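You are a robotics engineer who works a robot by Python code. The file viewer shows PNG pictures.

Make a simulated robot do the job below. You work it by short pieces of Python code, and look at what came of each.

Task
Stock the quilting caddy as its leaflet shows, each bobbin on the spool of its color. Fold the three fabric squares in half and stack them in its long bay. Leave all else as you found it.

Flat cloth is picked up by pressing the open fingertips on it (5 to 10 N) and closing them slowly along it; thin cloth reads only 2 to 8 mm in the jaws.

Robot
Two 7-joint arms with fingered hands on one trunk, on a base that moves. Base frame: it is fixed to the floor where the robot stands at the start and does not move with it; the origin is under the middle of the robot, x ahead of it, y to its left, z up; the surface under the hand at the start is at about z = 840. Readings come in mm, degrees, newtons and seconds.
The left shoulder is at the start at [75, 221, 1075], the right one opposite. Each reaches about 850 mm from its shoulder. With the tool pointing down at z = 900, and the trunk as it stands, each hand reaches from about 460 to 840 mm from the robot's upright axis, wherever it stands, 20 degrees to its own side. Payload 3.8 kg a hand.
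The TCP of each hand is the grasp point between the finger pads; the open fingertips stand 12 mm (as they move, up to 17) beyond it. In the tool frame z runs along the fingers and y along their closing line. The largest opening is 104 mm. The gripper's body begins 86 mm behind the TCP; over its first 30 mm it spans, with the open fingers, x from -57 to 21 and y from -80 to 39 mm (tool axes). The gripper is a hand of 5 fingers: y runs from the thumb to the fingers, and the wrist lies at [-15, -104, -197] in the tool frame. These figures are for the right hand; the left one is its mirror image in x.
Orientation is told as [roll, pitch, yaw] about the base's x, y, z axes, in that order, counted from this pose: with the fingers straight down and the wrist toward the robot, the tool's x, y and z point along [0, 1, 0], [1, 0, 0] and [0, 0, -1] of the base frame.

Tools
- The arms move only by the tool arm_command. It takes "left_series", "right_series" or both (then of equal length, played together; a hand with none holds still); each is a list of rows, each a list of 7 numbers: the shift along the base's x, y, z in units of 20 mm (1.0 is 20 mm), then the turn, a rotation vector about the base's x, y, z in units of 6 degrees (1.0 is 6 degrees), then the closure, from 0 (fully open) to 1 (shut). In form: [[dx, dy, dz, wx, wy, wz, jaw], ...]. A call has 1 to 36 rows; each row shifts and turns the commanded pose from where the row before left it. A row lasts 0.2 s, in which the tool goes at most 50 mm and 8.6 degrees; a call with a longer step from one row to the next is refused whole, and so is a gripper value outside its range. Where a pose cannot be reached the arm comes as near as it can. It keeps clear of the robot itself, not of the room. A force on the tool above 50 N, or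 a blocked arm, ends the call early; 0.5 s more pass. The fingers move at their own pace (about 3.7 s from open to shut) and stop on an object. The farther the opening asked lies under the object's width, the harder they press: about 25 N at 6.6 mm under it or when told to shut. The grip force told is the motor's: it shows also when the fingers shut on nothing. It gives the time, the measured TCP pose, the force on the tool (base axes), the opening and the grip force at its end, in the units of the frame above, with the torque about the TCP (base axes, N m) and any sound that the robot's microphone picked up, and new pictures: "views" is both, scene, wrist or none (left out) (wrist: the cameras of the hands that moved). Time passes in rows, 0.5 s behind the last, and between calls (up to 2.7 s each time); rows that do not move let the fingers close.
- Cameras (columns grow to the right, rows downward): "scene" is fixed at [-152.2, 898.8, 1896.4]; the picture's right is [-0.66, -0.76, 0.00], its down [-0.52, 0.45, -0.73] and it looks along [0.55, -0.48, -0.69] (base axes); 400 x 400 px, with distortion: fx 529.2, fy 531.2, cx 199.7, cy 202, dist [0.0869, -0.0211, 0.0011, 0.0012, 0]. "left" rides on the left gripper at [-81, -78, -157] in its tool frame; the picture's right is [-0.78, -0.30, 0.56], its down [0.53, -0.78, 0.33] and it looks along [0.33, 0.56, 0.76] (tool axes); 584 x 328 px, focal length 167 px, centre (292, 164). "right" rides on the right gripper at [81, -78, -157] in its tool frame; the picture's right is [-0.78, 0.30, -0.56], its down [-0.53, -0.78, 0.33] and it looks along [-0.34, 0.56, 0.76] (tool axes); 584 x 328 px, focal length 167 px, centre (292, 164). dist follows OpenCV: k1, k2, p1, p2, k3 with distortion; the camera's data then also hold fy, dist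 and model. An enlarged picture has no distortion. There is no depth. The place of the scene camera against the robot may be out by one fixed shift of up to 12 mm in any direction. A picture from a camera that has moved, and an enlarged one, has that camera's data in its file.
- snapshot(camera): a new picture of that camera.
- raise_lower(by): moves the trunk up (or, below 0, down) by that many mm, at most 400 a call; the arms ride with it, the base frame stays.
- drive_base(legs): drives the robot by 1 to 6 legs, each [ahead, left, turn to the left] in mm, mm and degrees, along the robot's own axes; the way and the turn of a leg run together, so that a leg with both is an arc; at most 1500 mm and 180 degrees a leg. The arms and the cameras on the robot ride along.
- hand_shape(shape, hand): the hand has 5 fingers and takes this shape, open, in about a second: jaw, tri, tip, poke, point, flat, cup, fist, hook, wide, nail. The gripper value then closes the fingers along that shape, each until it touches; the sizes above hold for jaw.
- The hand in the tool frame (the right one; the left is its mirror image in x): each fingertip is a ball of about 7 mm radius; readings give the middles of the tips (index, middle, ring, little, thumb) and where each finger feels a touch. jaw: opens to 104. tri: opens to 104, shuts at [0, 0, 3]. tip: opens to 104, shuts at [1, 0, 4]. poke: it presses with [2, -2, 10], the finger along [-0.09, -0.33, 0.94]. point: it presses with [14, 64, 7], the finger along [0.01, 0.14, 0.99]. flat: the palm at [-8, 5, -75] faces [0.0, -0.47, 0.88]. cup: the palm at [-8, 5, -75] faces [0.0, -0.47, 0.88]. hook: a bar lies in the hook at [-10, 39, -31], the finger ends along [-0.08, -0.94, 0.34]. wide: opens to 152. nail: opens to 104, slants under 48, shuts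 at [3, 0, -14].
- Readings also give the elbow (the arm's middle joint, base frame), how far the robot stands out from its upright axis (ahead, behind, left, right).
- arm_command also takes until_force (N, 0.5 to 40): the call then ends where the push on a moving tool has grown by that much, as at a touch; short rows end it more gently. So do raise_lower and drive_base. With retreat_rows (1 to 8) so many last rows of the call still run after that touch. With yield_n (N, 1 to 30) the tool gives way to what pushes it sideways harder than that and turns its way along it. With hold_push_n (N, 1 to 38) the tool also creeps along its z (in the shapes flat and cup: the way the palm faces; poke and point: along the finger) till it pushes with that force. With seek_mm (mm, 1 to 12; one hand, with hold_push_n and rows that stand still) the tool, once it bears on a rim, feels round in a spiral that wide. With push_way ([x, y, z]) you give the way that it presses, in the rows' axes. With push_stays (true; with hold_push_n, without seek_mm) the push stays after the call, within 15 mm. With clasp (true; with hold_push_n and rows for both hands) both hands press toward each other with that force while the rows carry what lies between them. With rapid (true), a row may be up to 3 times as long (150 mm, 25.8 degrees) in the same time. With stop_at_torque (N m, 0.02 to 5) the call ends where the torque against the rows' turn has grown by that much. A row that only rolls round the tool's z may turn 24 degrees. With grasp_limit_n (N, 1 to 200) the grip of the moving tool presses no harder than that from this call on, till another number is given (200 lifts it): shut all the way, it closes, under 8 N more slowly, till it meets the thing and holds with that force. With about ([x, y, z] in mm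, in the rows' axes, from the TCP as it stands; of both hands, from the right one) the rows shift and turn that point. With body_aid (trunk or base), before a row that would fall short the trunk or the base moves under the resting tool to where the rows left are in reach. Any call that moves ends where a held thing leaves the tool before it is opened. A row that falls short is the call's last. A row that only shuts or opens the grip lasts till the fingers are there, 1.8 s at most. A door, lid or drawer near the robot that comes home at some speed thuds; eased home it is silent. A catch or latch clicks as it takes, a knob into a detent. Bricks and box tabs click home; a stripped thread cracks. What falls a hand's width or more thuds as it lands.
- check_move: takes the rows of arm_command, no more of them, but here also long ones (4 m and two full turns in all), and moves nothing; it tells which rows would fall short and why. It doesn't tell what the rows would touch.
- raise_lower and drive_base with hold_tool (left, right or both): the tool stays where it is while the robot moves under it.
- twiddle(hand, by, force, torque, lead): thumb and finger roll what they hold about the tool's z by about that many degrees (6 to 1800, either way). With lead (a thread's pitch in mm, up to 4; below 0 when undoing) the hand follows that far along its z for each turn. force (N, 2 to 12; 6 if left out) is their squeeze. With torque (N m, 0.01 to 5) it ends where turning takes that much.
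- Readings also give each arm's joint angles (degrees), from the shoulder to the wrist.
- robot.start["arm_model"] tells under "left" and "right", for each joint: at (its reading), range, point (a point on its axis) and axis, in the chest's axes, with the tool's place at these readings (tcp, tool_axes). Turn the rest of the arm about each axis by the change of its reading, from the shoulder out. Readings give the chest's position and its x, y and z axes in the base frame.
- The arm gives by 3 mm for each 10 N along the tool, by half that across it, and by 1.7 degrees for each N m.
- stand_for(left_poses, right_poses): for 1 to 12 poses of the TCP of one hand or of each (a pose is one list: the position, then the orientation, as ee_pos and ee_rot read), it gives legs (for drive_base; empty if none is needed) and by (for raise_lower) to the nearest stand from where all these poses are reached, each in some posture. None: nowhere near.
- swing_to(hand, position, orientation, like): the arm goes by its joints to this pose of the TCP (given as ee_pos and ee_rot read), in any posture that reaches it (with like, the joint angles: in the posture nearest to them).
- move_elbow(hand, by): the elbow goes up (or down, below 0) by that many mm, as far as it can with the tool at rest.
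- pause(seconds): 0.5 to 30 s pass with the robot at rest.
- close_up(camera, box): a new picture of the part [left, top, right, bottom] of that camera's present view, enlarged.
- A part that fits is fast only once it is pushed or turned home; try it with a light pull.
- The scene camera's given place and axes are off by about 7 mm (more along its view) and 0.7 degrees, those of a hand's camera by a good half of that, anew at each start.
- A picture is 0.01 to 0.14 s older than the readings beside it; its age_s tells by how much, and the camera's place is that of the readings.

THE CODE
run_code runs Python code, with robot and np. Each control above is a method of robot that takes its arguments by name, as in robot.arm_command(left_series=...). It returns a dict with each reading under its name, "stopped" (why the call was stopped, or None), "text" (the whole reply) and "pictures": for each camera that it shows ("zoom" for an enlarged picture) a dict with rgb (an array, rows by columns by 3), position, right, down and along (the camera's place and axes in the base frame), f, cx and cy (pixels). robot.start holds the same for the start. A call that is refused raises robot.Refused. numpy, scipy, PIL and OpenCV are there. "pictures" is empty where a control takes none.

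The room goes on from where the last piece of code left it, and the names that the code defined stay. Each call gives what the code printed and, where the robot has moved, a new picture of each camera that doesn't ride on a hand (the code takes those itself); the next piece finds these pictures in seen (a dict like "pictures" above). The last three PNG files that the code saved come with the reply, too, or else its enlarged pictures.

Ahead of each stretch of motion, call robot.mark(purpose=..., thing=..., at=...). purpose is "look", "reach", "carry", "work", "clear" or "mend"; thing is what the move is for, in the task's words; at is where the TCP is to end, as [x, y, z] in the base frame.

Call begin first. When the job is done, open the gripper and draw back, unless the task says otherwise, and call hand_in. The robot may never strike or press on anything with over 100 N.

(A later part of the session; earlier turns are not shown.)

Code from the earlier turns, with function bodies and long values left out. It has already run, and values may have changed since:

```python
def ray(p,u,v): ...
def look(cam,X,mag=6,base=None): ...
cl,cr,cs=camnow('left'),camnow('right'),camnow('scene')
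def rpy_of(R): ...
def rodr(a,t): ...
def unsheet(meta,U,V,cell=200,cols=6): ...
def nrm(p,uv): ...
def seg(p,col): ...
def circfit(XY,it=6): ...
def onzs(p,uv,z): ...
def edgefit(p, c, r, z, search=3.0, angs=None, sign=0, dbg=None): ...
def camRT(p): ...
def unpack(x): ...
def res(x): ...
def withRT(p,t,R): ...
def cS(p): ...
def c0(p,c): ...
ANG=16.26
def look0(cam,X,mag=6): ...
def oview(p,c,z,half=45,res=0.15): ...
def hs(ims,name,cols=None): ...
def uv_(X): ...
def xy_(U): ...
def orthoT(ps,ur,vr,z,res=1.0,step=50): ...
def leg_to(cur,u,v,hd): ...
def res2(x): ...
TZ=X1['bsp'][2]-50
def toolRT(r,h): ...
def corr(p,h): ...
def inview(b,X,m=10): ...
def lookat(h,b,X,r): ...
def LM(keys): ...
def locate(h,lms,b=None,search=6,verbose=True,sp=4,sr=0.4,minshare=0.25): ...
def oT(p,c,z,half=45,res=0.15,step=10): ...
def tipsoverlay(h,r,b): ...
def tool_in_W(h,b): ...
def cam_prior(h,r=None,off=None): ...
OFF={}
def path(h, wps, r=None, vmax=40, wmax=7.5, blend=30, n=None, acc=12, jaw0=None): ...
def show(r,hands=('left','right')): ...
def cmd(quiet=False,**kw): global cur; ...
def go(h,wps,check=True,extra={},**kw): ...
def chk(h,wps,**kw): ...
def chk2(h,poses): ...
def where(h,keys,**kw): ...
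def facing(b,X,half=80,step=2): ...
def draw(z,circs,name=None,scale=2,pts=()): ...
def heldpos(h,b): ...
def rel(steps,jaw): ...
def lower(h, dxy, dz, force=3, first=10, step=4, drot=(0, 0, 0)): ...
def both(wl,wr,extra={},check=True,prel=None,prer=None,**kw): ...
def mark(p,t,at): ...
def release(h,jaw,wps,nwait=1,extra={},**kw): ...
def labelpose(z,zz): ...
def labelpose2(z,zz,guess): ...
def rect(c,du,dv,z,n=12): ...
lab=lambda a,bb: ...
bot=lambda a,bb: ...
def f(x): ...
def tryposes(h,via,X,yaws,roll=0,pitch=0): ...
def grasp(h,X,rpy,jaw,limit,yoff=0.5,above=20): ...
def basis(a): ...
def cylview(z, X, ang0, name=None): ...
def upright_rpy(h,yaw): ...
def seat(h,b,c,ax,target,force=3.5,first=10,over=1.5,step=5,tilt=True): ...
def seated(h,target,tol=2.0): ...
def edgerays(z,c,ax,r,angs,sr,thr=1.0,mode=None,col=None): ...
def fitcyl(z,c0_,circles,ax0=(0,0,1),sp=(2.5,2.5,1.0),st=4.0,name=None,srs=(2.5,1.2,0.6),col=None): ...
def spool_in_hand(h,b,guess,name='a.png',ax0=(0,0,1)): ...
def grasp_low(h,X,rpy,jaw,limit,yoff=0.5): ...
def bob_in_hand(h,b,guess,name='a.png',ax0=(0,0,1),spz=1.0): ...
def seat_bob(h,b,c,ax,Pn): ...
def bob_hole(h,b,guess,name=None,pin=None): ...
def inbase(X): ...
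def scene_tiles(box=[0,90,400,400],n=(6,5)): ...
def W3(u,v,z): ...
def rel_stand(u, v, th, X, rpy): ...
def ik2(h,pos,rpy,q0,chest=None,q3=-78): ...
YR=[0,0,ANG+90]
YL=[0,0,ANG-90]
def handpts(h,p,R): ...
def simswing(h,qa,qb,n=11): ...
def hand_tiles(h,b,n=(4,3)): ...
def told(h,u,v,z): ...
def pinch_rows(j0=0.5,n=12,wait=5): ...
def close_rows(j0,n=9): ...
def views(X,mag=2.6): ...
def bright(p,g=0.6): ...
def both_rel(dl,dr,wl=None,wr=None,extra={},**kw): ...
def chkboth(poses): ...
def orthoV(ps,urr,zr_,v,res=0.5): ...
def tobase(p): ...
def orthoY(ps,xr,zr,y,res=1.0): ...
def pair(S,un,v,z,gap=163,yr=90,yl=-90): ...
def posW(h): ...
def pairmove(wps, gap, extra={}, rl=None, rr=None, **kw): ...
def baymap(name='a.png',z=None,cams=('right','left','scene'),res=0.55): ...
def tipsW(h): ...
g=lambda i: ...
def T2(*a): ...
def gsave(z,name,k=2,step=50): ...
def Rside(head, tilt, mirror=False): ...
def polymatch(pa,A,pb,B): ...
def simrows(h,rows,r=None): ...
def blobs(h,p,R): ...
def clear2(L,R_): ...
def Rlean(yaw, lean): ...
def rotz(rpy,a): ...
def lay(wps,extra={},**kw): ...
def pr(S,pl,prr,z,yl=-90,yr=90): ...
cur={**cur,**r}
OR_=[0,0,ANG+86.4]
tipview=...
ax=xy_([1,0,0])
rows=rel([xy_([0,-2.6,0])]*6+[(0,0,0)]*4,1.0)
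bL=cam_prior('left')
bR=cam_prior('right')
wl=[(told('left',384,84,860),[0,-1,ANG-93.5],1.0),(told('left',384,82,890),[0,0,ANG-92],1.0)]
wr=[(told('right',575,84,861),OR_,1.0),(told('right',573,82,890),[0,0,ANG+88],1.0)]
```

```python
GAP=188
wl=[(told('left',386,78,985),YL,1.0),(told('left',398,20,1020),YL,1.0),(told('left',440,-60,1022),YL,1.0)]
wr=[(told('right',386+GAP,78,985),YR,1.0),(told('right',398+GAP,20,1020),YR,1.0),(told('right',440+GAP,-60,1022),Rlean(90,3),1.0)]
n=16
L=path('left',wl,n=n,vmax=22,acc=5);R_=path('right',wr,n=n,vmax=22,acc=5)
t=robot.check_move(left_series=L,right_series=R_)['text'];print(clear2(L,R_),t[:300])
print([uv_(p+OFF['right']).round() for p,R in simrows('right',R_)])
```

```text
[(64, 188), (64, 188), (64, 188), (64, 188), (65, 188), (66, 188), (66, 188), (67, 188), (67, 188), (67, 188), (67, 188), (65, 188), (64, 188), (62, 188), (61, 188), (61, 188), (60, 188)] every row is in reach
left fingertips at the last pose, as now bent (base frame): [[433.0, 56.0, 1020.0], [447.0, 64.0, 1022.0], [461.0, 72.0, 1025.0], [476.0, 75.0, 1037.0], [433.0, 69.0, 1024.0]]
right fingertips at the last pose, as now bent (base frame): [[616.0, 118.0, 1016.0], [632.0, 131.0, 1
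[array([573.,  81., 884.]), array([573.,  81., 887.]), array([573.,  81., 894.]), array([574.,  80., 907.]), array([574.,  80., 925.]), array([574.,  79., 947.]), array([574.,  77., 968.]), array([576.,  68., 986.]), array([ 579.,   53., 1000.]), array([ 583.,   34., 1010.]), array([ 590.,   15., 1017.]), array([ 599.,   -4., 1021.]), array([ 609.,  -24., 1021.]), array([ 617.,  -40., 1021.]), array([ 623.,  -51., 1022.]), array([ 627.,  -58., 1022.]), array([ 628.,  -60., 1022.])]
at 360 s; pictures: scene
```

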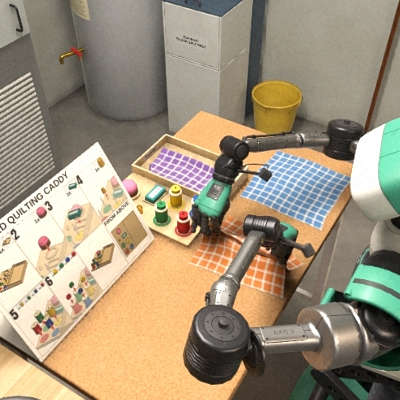

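```python
wl=[(told('left',386,78,985),YL,1.0),(told('left',388,-15,1022),YL,1.0),(told('left',440,-62,1024),YL,1.0)]
wr=[(told('right',386+GAP,78,985),YR,1.0),(told('right',388+GAP,-15,1022),YR,1.0),(told('right',440+GAP,-62,1024),Rlean(90,3),1.0)]
n=17
L=path('left',wl,n=n,vmax=22,acc=5);R_=path('right',wr,n=n,vmax=22,acc=5)
t=robot.check_move(left_series=L,right_series=R_)['text'];print(t[:200])
if t.startswith('every'):
    mark('carry','orange fabric square',W3(440,-62,1024))
    r=cmd(left_series=L,right_series=R_)
    print(posW('left'),posW('right'))
    views(W3(535,-62,950),3.5)
```

```text
every row is in reach
left fingertips at the last pose, as now bent (base frame): [[434.0, 54.0, 1022.0], [448.0, 62.0, 1024.0], [462.0, 70.0, 1027.0], [477.0, 73.0, 1039.0], [434.0, 67.0, 1026.0]]
ri
t 364.4 stopped None {}
  left [436.1, 64.7, 1027.1] [0.1, 0.0, -74.0] F [0.5, 0.7, 0.5] open 1.2 grip 20.3 elbow [248.0, 448.0, 1254.0] q [142.2, 18.9, -103.9, 104.9, -44.4, 45.8, 164.0]
  right [624.1, 115.5, 1021.9] [-3.0, -0.2, 106.5] F [-0.4, -0.4, 0.1] open 0.9 grip 20.2 elbow [453.1, -196.8, 1073.7] q [98.2, 39.6, -58.3, 78.6, 107.8, -91.4, -48.5]
  * left joints allow a turn about the tool's z of: [120.0, -20.0]
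  * right joints allow a turn about the tool's z of: [220.0, -50.0]
[ 439.84  -61.98 1024.41] [ 626.97  -62.11 1023.48]
at 367 s; pictures: scene, a.png, b.png
```

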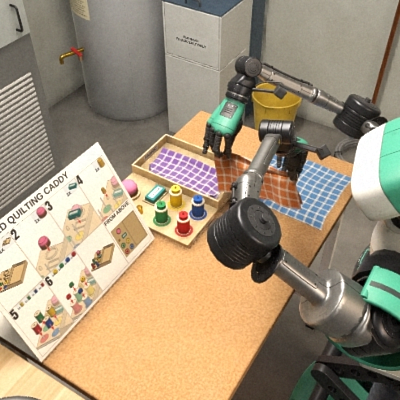

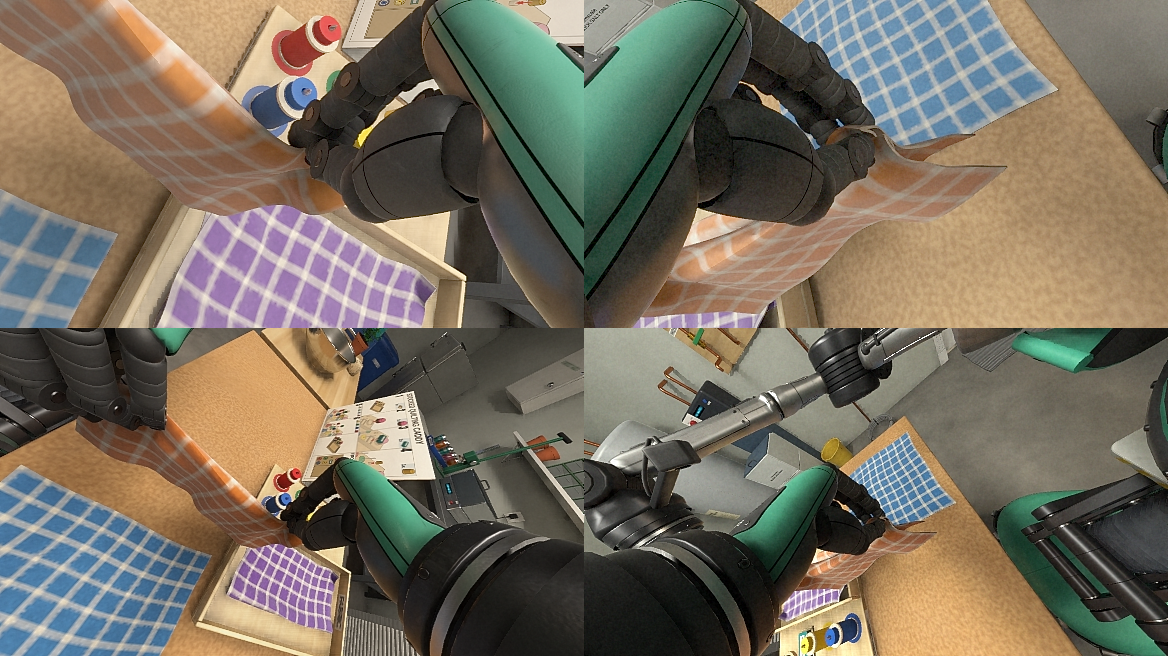

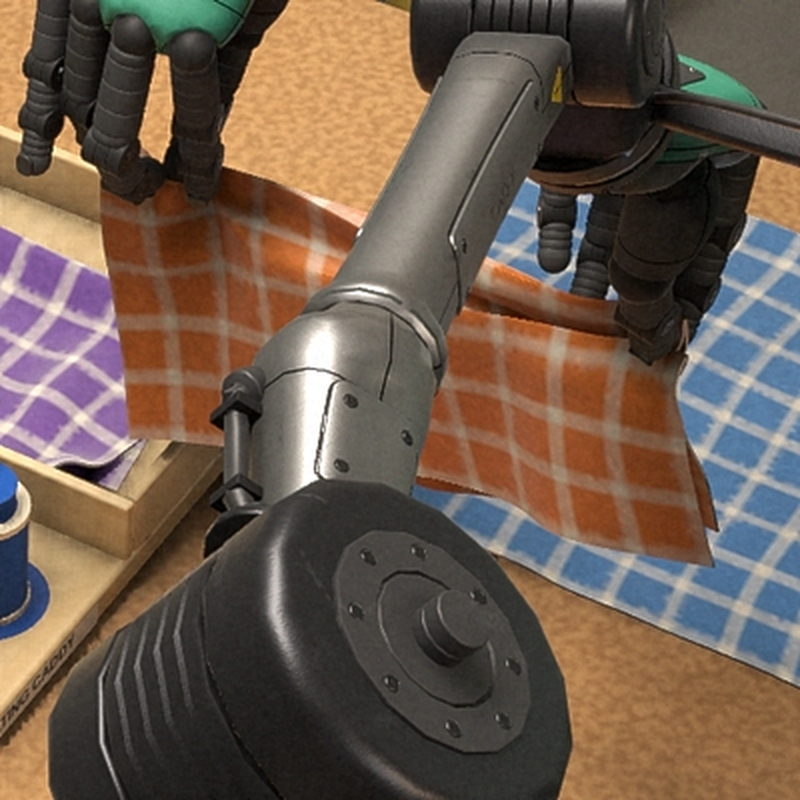

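```python
bR=cam_prior('right');bL=cam_prior('left')
zr=lookat('right',bR,W3(540,-62,930),125);zl=lookat('left',bL,W3(520,-62,930),125);zs=cS(look('scene',W3(535,-62,950),3.8,cS(cs)))
gsave(zr,'a.png');gsave(zl,'b.png');gsave(zs,'c.png')
```

```text
at 373 s; pictures: a.png, b.png, c.png
```

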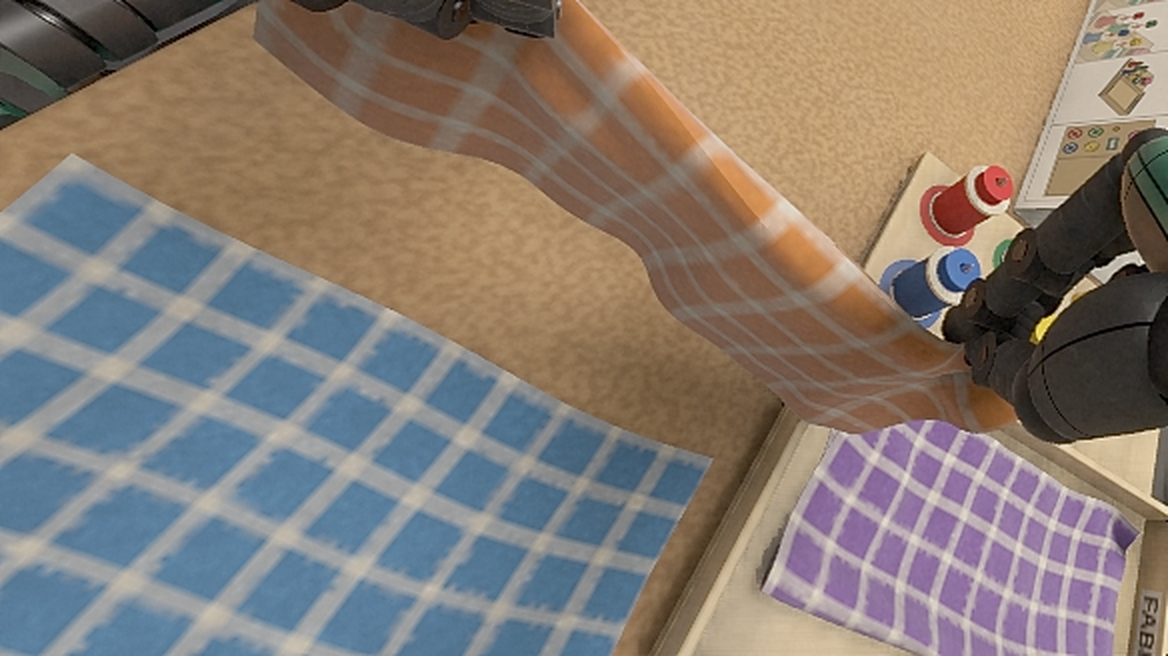

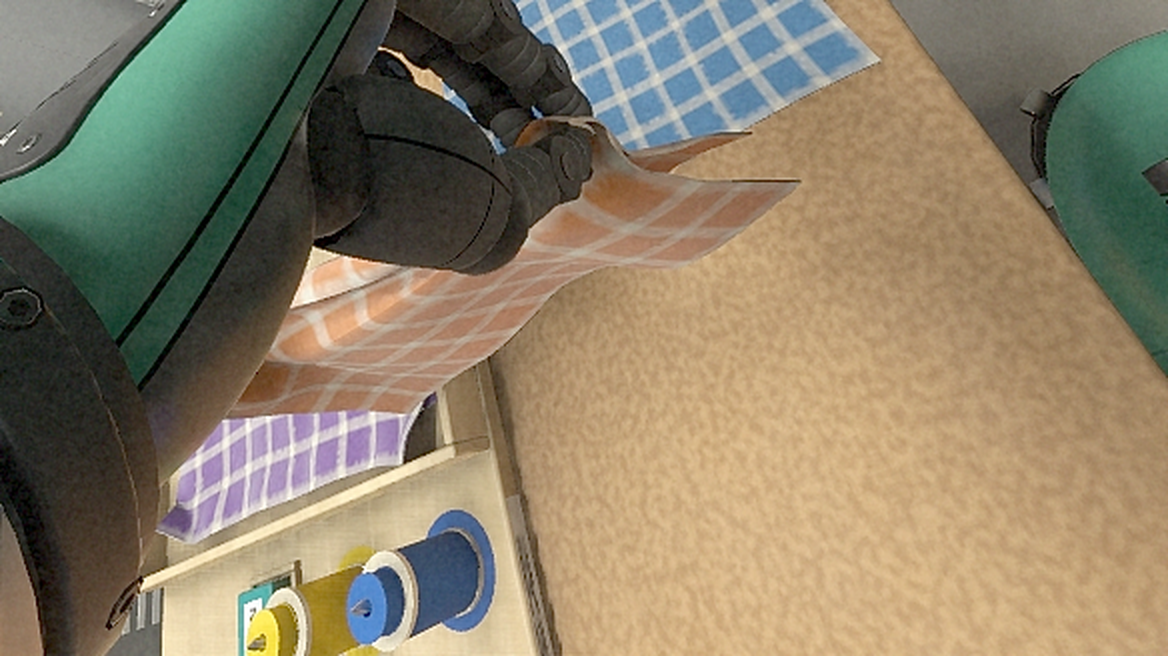

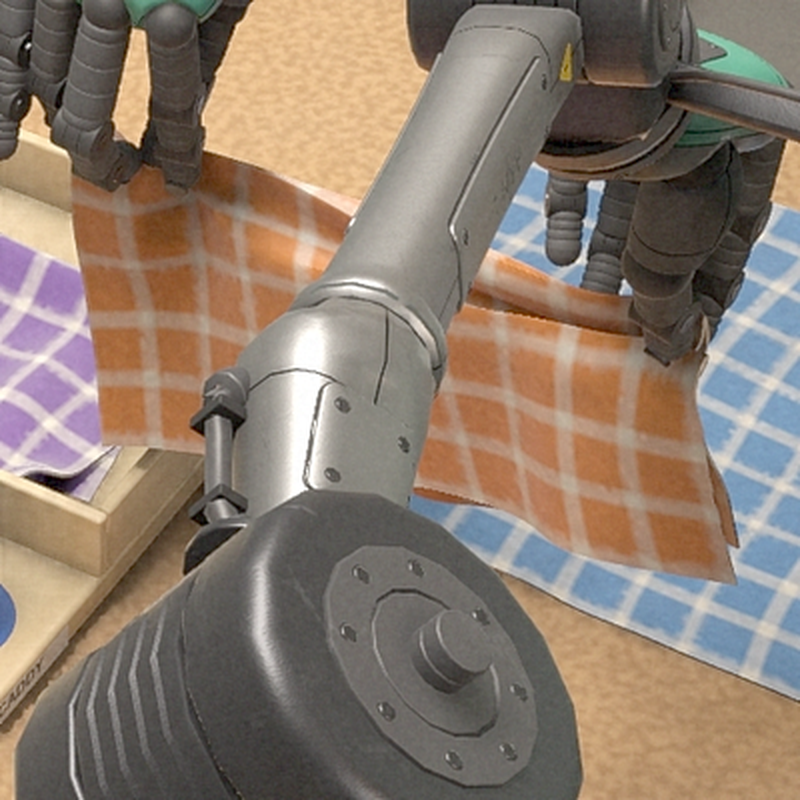

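```python
print('near top');T2((zl,800,182),(zs,735,583))
print('near bottom');T2((zl,751,133),(zs,738,547),(zr,254,38))
print('far top');T2((zl,408,413),(zs,103,444))
o,d=ray(zr,800/2,418/2);print('far bottom',[uv_(o+d*(z-o[2])/d[2]).round() for z in(915,905,895,885)])
polymatch(zs,[(200,452),(420,495),(500,510),(570,550),(650,568)],zl,[(408,413),(450,380),(490,355),(555,292),(600,267),(690,263),(740,232),(800,182)])
```

```text
near top
[398.16 -41.87 948.81] ([1.1938957720975585, 1.1938957720978154],)
near bottom
[406.26 -67.85 940.39] ([0.5771799998710444, 2.194015643727778, 1.9320825084077544],)
far top
[639.06 -39.39 895.76] ([0.8452481005966851, 0.8452481005966725],)
far bottom [array([614., -87., 915.]), array([617., -85., 905.]), array([620., -83., 895.]), array([623., -81., 885.])]
(200, 452) [440. 388.] [600.1 -39.9 911.8] 0.2
(420, 495) [553. 294.] [519.8 -53.2 919.8] 0.1
(500, 510) [600. 267.] [488.9 -51.9 929.1] 0.0
(570, 550) [669. 264.] [457.2 -39.6 936.3] 0.0
(650, 568) [732. 237.] [427.3 -36.4 945.9] 0.0
at 373 s; pictures: none, as the robot has not moved
```

```python
mark('carry','orange fabric square',W3(676,-115,884))
r=robot.drive_base(legs=[leg_to(cur,190,72,ANG)]);cur={**cur,**r};show(r)
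print(uv_(np.array(cur['robot x, y, heading'][:2])),posW('left'),posW('right'))
def two(wl,wr,n=None,**kw):
    n=n or max(len(path('left',wl,**kw)),len(path('right',wr,**kw)))
    L=path('left',wl,n=n,**kw);R_=path('right',wr,n=n,**kw)
    c=clear2(L,R_);t=robot.check_move(left_series=L,right_series=R_)['text'];print(n,'clear',min(x[0] for x in c),'gap',min(x[1] for x in c),max(x[1] for x in c),t[:300].split('\n')[0])
    return L,R_,t.startswith('every')
wl=[(told('left',660,-60,1000),Rlean(-90,7),1.0),(told('left',677,-40,990),Rlean(-88,8),1.0)]
wr=[(told('right',846,-58,1026),Rlean(90,12),1.0),(told('right',863,-32,1021),Rlean(92,13),1.0)]
L,R_,ok=two(wl,wr,vmax=16,acc=4)
```

```text
t 375.1 stopped None {}
  left [553.0, 101.9, 1028.1] [0.3, -0.1, -73.7] F [0.2, 0.7, 0.4] open 1.2 grip 19.5 elbow [364.0, 485.0, 1254.0] q [142.2, 18.9, -103.9, 105.0, -44.4, 45.7, 164.0]
  right [740.8, 154.1, 1022.6] [-3.1, -0.2, 106.8] F [-0.6, -0.5, 0.3] open 0.9 grip 19.5 elbow [573.2, -158.9, 1074.0] q [98.1, 39.5, -58.3, 78.5, 107.8, -91.3, -48.5]
[181.18  70.49] [ 562.48  -59.   1025.41] [ 749.81  -57.73 1024.18]
13 clear 56 gap 188 190 every row is in reach
at 376 s; pictures: scene
```

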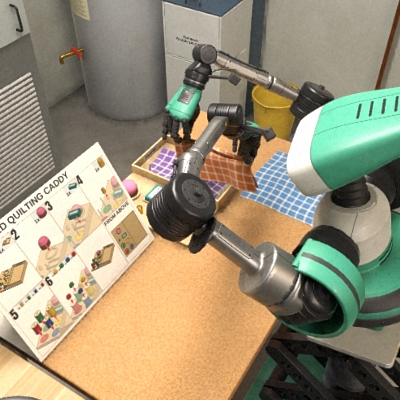

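```python
r=cmd(left_series=L,right_series=R_)
print(posW('left'),posW('right'))
bR=cam_prior('right');bL=cam_prior('left')
X=W3(775,-50,900)
zr=lookat('right',bR,X,135);zl=lookat('left',bL,X,135);zs=cS(look('scene',W3(775,-50,920),4,cS(cs)))
gsave(zr,'a.png');gsave(zl,'b.png');gsave(zs,'c.png')
```

```text
t 381.3 stopped None {}
  left [659.1, 152.3, 991.2] [7.9, -0.2, -71.7] F [0.2, 0.8, 0.4] open 1.2 grip 20.0 elbow [388.0, 486.1, 1221.9] q [134.7, 17.7, -108.9, 92.5, -50.6, 44.5, 152.1]
  right [843.4, 210.7, 1018.4] [-12.8, 0.6, 108.0] F [0.1, -0.2, 0.3] open 0.6 grip 20.3 elbow [586.9, -61.0, 1101.0] q [104.4, 20.1, -59.6, 45.0, 98.2, -87.8, -69.3]
  * left joints allow a turn about the tool's z of: [90.0, -30.0]
  * right joints allow a turn about the tool's z of: [190.0, -10.0]
[678.45 -40.32 988.51] [ 864.15  -32.12 1019.98]
at 384 s; pictures: scene, a.png, b.png, c.png
```

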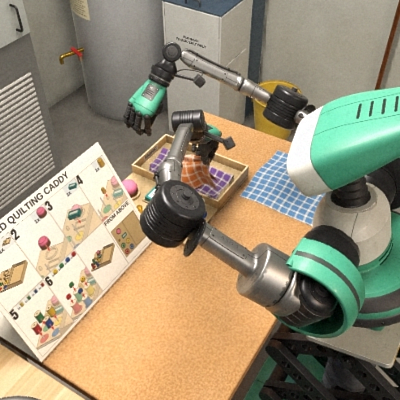

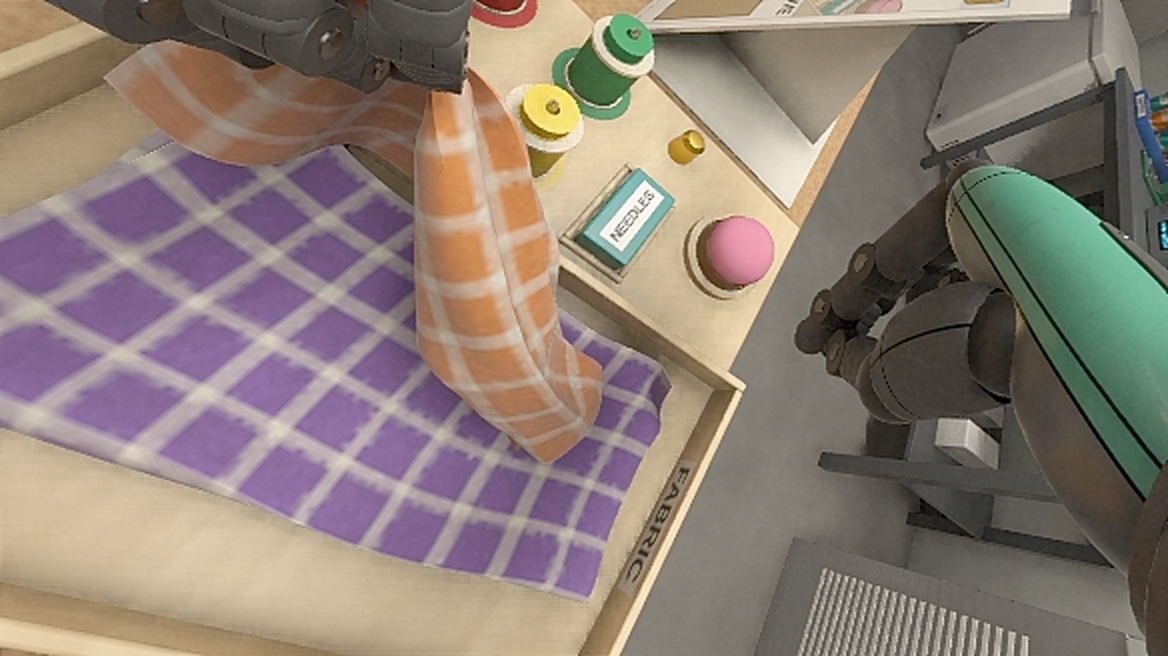

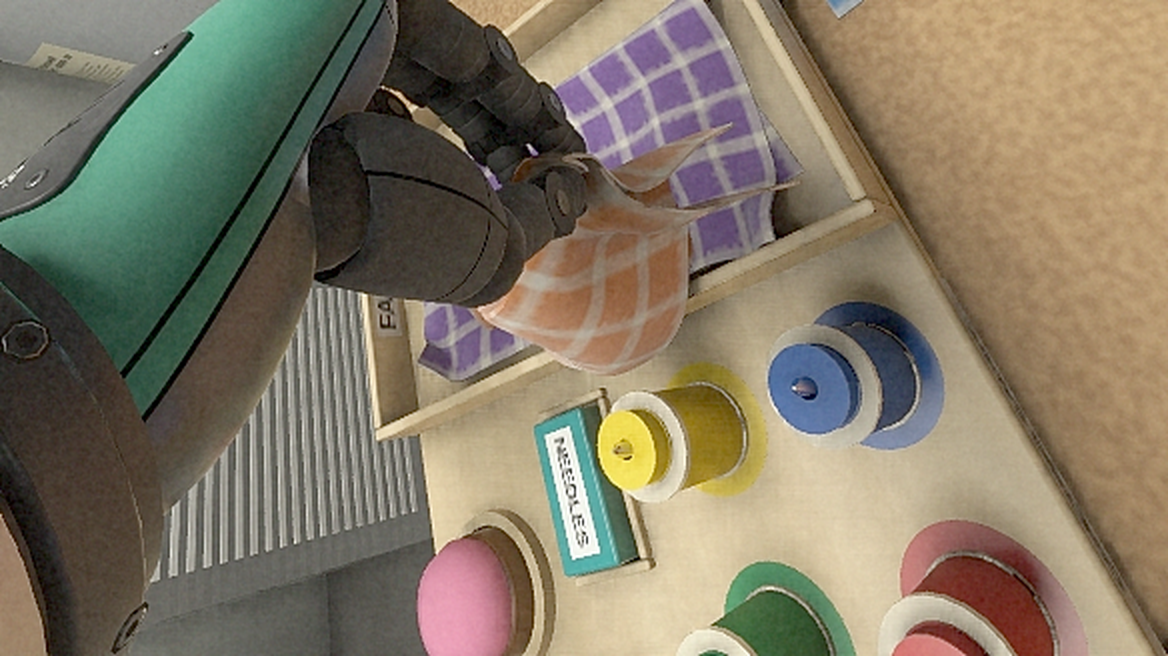

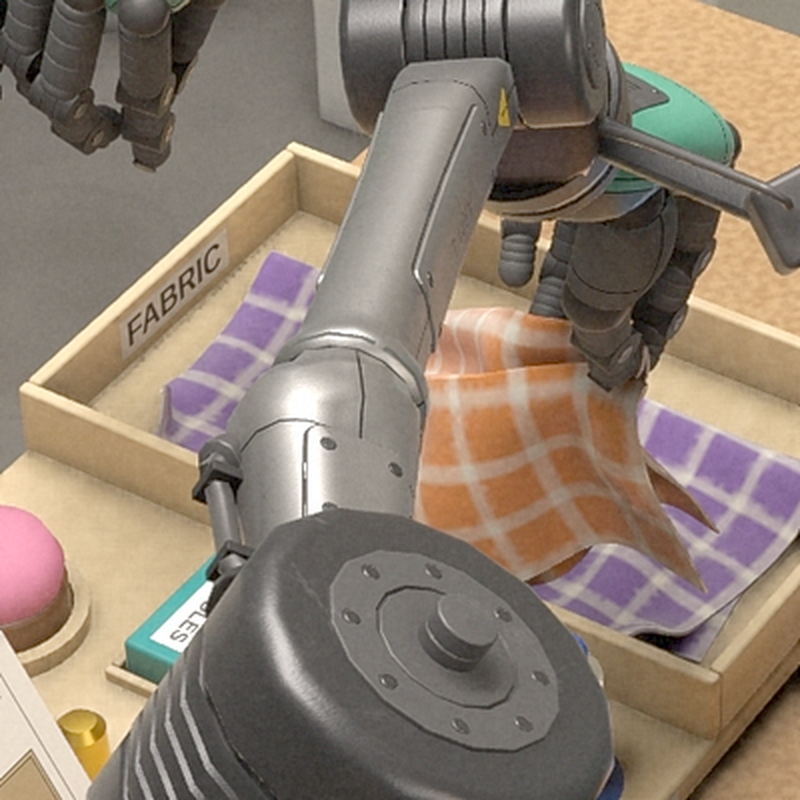

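```python
zr=lookat('right',bR,W3(770,-65,900),65);gsave(zr,'a.png')
zl=lookat('left',bL,W3(730,-40,930),70);gsave(zl,'b.png')
print(uv_(np.array(bR['position'])),uv_(np.array(bL['position'])))
print(cur['right_fingertips'],cur['left_fingertips'])
```

```text
[ 754.83 -114.86 1155.77] [ 569.88   33.87 1139.32]
[[5.9, -5.5, 0.5], [-10.1, 10.7, 2.5], [-27.2, 2.2, 1.4], [-42.8, 39.6, -12.8], [-3.2, 4.1, -1.5]] [[-5.1, 10.4, 5.4], [11.5, 6.4, 2.6], [27.2, 2.1, -0.2], [41.9, 3.9, -11.0], [-1.0, -2.9, 1.3]]
at 384 s; pictures: a.png, b.png
```

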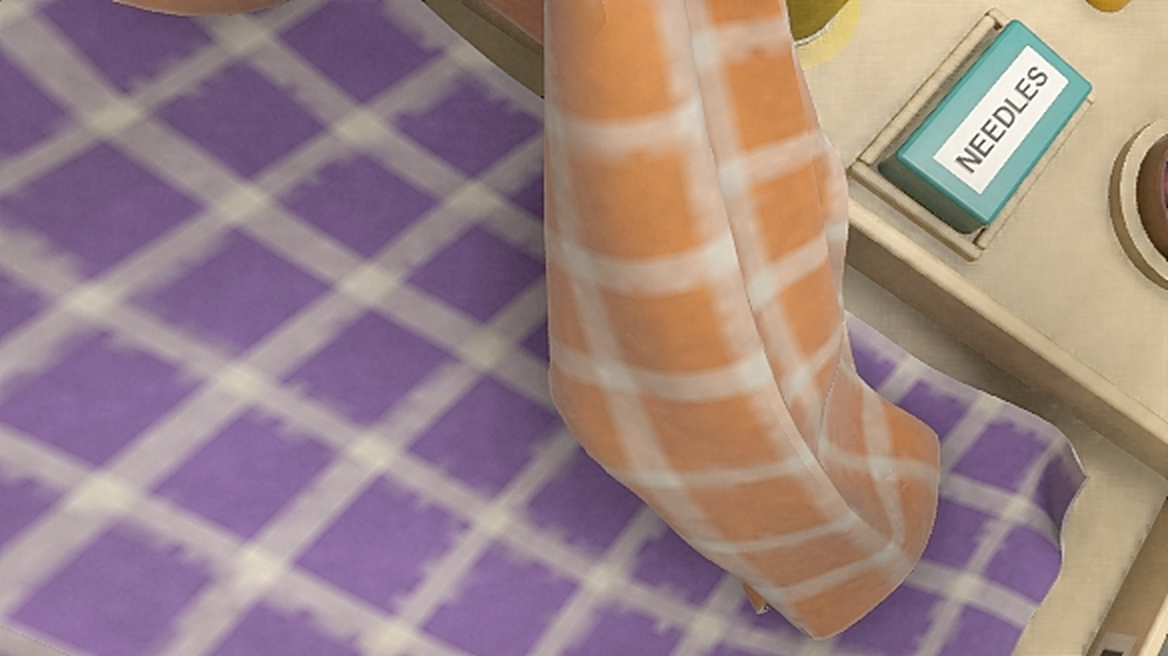

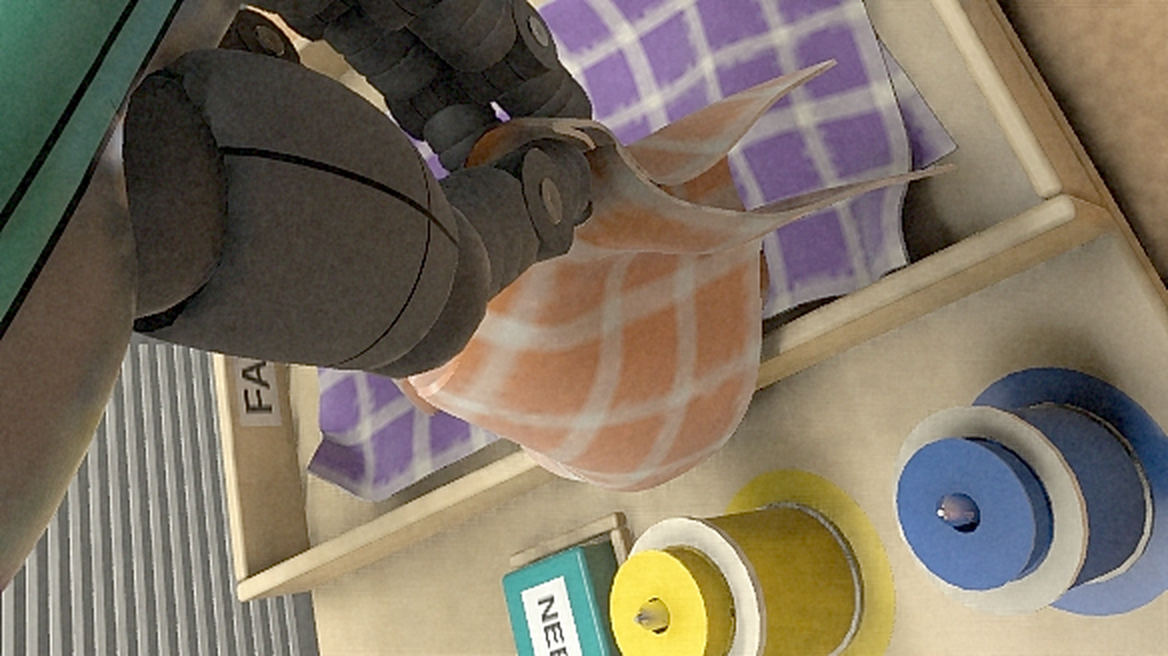

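```python
wl=[(told('left',682,-60,1040),Rlean(-95,6),1.0),(told('left',690,-88,1125),Rlean(-112,0),1.0)]
wr=[(told('right',868,-90,1025),Rlean(80,8),0.5),(told('right',858,-170,1015),list(rpy_of(Rside(150,25))),0.45)]
L,R_,ok=two(wl,wr,vmax=16,acc=4)
if ok:
    mark('mend','orange fabric square',W3(858,-170,1015))
    r=cmd(left_series=L,right_series=R_)
    print(posW('left'),posW('right'),cur['right_fingertips'])
```

```text
14 clear 46 gap 186 213 right hand would fall short: row 9, 10, 11, 12, 13 (row 9: the arm is stretched; short by 7.0 mm and 3.0 degrees; no clear posture reaches the last pose from here; it does with the base 100.0 mm ahead and 0.0 to the left; it does with the tool turned by [14.0, -25.0, -9.0] degrees about the base axe
at 384 s; pictures: scene
```

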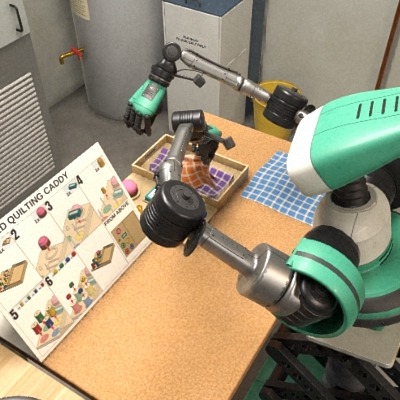

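```python
bR=cam_prior('right');bL=cam_prior('left')
X=W3(735,-115,990)
zr=lookat('right',bR,X,90);zl=lookat('left',bL,X,100);zs=cS(look('scene',X,3.6,cS(cs)))
gsave(zr,'a.png');gsave(zl,'b.png');gsave(zs,'c.png')
print(uv_(np.array(bR['position'])),uv_(np.array(bL['position'])))
```

```text
[ 754.83 -114.86 1155.77] [ 569.88   33.87 1139.32]
at 384 s; pictures: a.png, b.png, c.png
```

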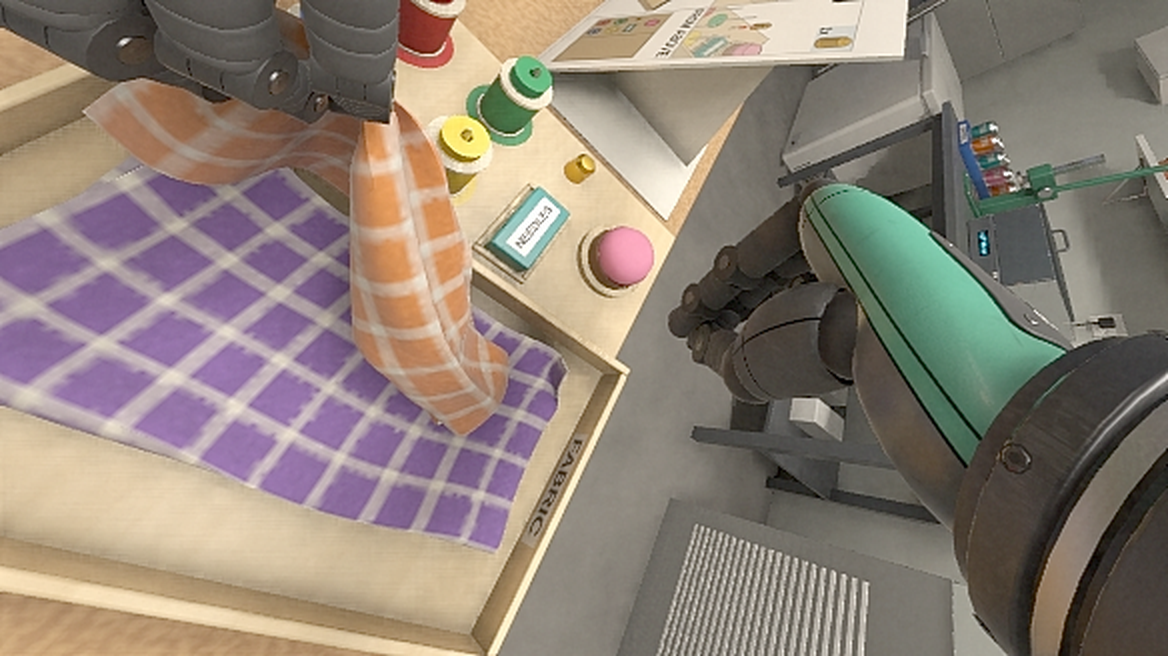

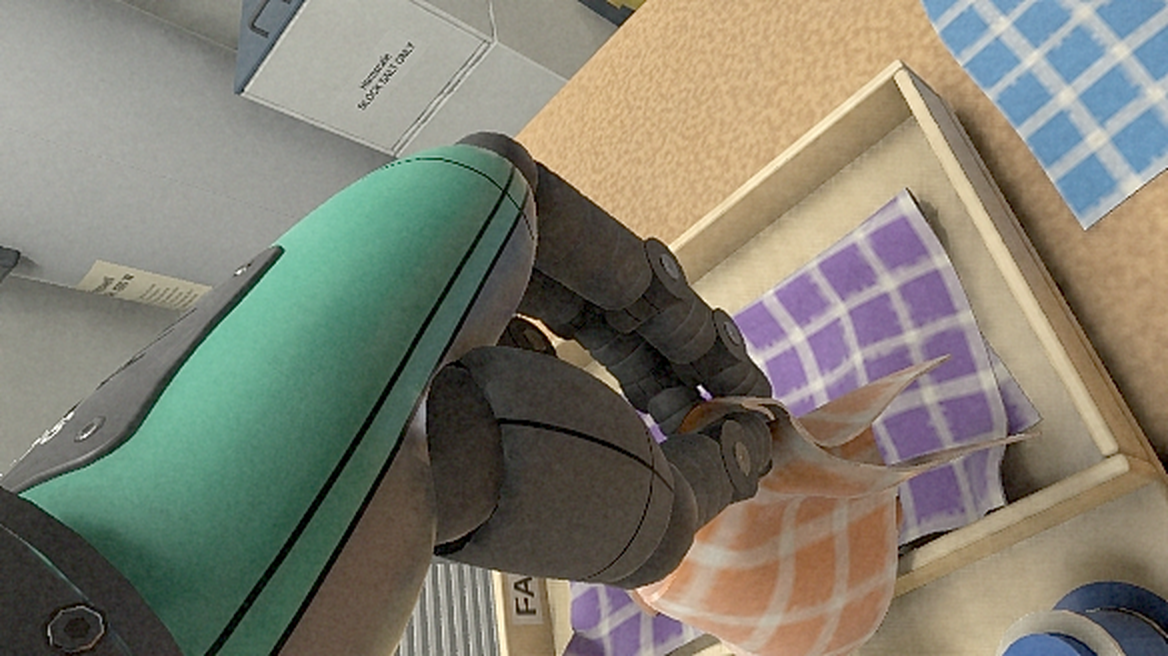

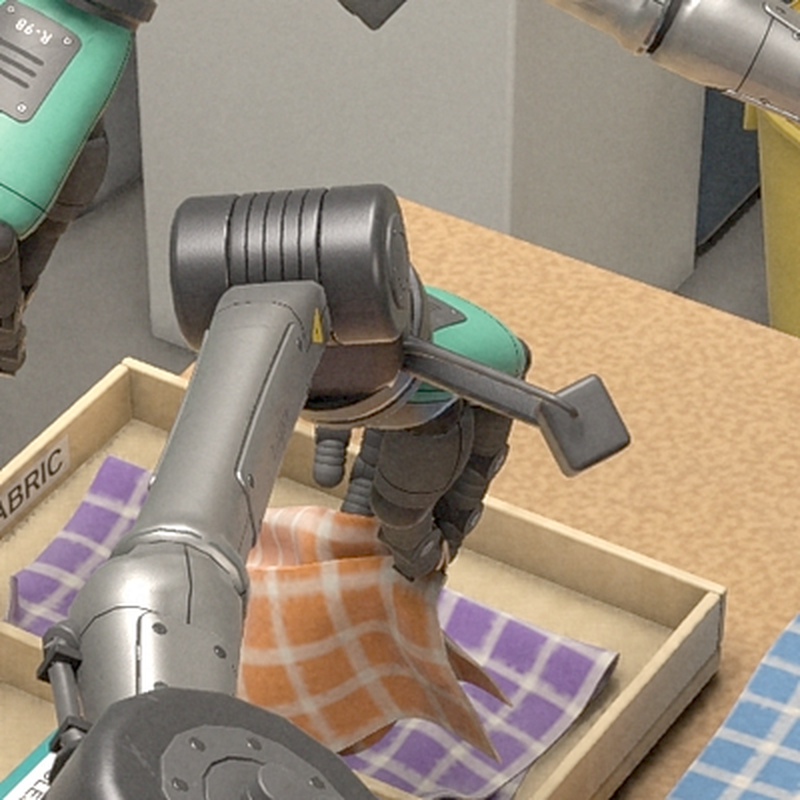

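```python
wl=[(told('left',682,-60,1040),Rlean(-95,6),1.0),(told('left',685,-88,1125),Rlean(-112,0),1.0)]
wr=[(told('right',858,-100,1025),Rlean(78,10),0.5),(told('right',825,-215,1010),list(rpy_of(Rside(128,28))),0.45)]
L,R_,ok=two(wl,wr,vmax=18,acc=4)
if ok:
    mark('mend','orange fabric square',W3(825,-215,1010))
    r=cmd(left_series=L,right_series=R_)
    print(posW('left'),posW('right'),cur['right_fingertips'])
    bR=cam_prior('right');bL=cam_prior('left')
    X=W3(735,-115,990)
    zr=lookat('right',bR,X,90);zl=lookat('left',bL,X,100);zs=cS(look('scene',X,3.6,cS(cs)))
    gsave(zr,'a.png');gsave(zl,'b.png');gsave(zs,'c.png')
    print(uv_(np.array(bR['position'])),uv_(np.array(bL['position'])))
```

```text
16 clear 46 gap 180 217 every row is in reach
t 387.2 stopped None {}
  left [678.9, 108.5, 1128.2] [0.1, 0.0, -95.5] F [0.0, 0.6, 0.4] open 1.2 grip 20.1 elbow [429.1, 354.1, 1212.3] q [131.2, -9.2, -91.9, 36.8, -35.1, 89.3, 122.2]
  right [857.0, 23.8, 1008.3] [28.0, -0.1, 54.4] F [-0.1, -0.2, 0.2] open 55.8 grip 0.1 elbow [569.0, -169.1, 1082.0] q [99.9, 41.7, -57.6, 43.2, 108.1, -91.6, -23.6]
  * left joints allow a turn about the tool's z of: [0.0, -60.0]
  * right joints allow a turn about the tool's z of: [120.0, -10.0]
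[ 685.19  -87.91 1125.51] [ 824.88 -215.35 1009.88] [[6.0, 34.9, 4.1], [-10.8, 35.2, 4.5], [-28.2, 35.3, -0.3], [-43.2, 38.2, -11.1], [0.1, -35.8, 2.7]]
[ 763.28 -268.24 1184.94] [ 635.55   15.33 1289.56]
at 390 s; pictures: scene, a.png, b.png, c.png
```

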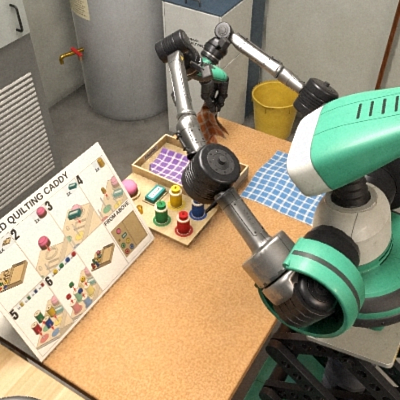

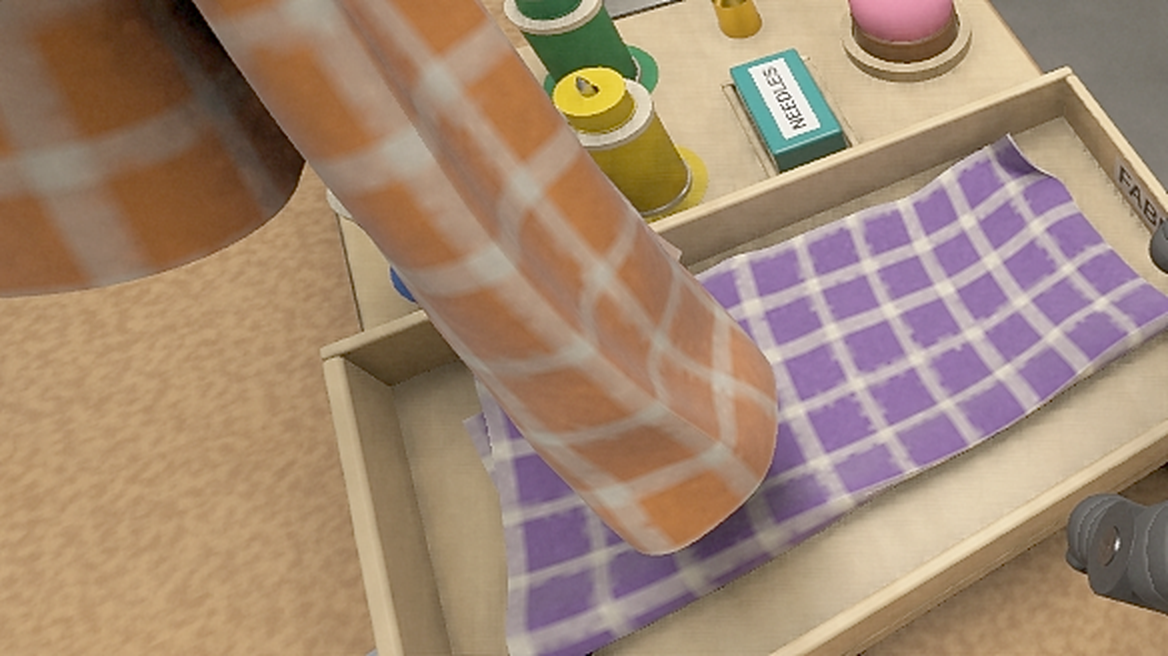

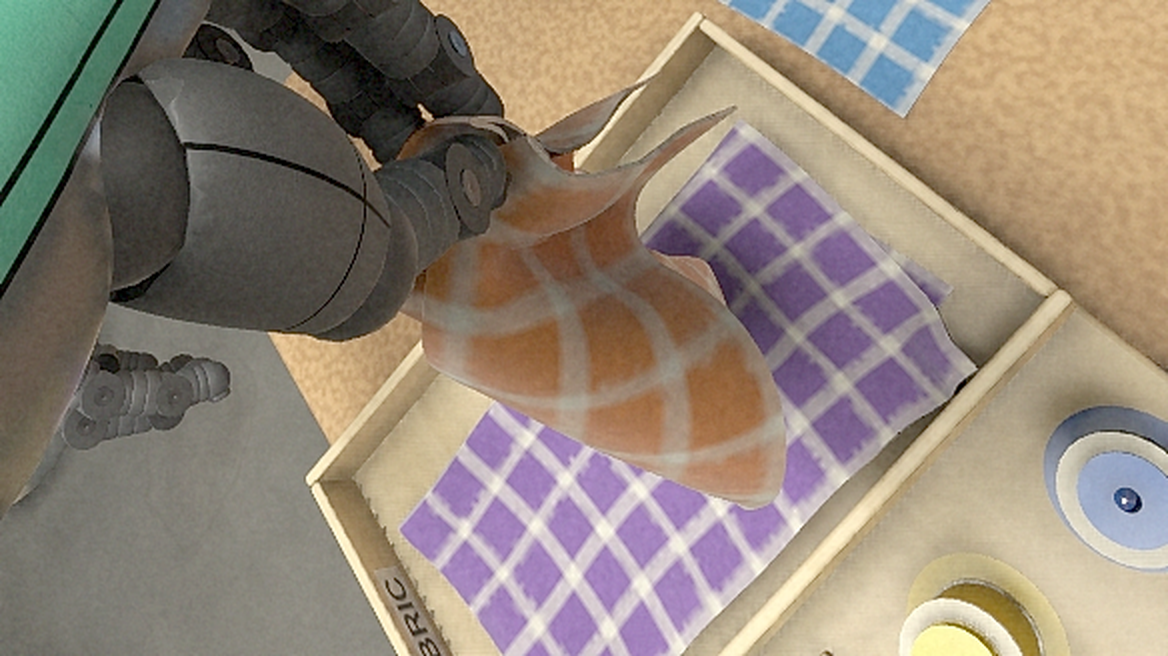

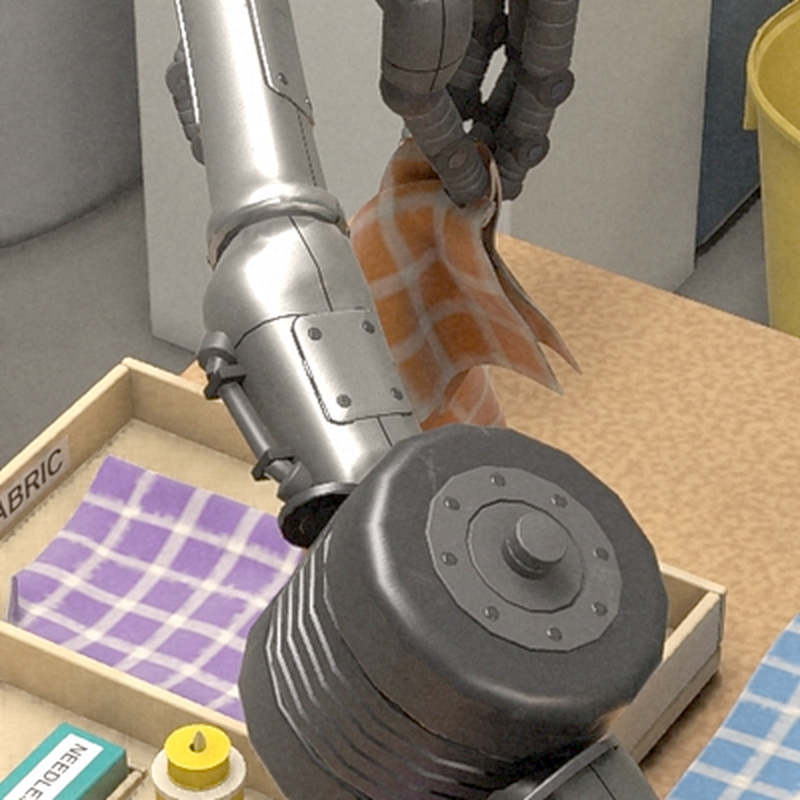

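```python
K5=[(320,12),(408,160),(490,265),(578,355),(660,413),(725,460),(758,487)]
K6=[None,None,None,(492,372),(550,440),(620,497),(655,550)]
K4=[None,(432,75),(520,180),(600,275),(668,350),(722,378),(774,412)]
pl=toolRT(cur,'left')[0]+OFF['left']
for px in K5:
    o,d=ray(zr,px[0]/2,px[1]/2);print(px,[(uv_(o+d*t).round().tolist(),round(np.linalg.norm(o+d*t-pl))) for t in(170,210,250,290)])
zr_first=zr
z2=lookat('right',bR,W3(715,-130,960),45);gsave(z2,'a.png')
gsave(bR,'b.png')
```

```text
(320, 12) [([726.0, -133.0, 1089.0], 71), ([717.0, -101.0, 1067.0], 68), ([708.0, -69.0, 1044.0], 87), ([699.0, -37.0, 1022.0], 116)]
(408, 160) [([725.0, -147.0, 1072.0], 89), ([716.0, -118.0, 1046.0], 91), ([707.0, -90.0, 1019.0], 109), ([698.0, -61.0, 993.0], 136)]
(490, 265) [([727.0, -160.0, 1059.0], 107), ([718.0, -134.0, 1029.0], 112), ([710.0, -109.0, 1000.0], 130), ([701.0, -84.0, 970.0], 156)]
(578, 355) [([731.0, -174.0, 1047.0], 125), ([724.0, -152.0, 1015.0], 133), ([716.0, -130.0, 982.0], 152), ([708.0, -107.0, 950.0], 178)]
(660, 413) [([737.0, -186.0, 1039.0], 141), ([731.0, -166.0, 1004.0], 151), ([725.0, -147.0, 970.0], 171), ([719.0, -127.0, 935.0], 197)]
(725, 460) [([743.0, -196.0, 1032.0], 154), ([738.0, -179.0, 997.0], 166), ([733.0, -162.0, 961.0], 187), ([728.0, -145.0, 925.0], 213)]
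(758, 487) [([745.0, -202.0, 1029.0], 161), ([741.0, -186.0, 993.0], 175), ([737.0, -171.0, 956.0], 196), ([733.0, -155.0, 920.0], 222)]
at 391 s; pictures: a.png, b.png
```

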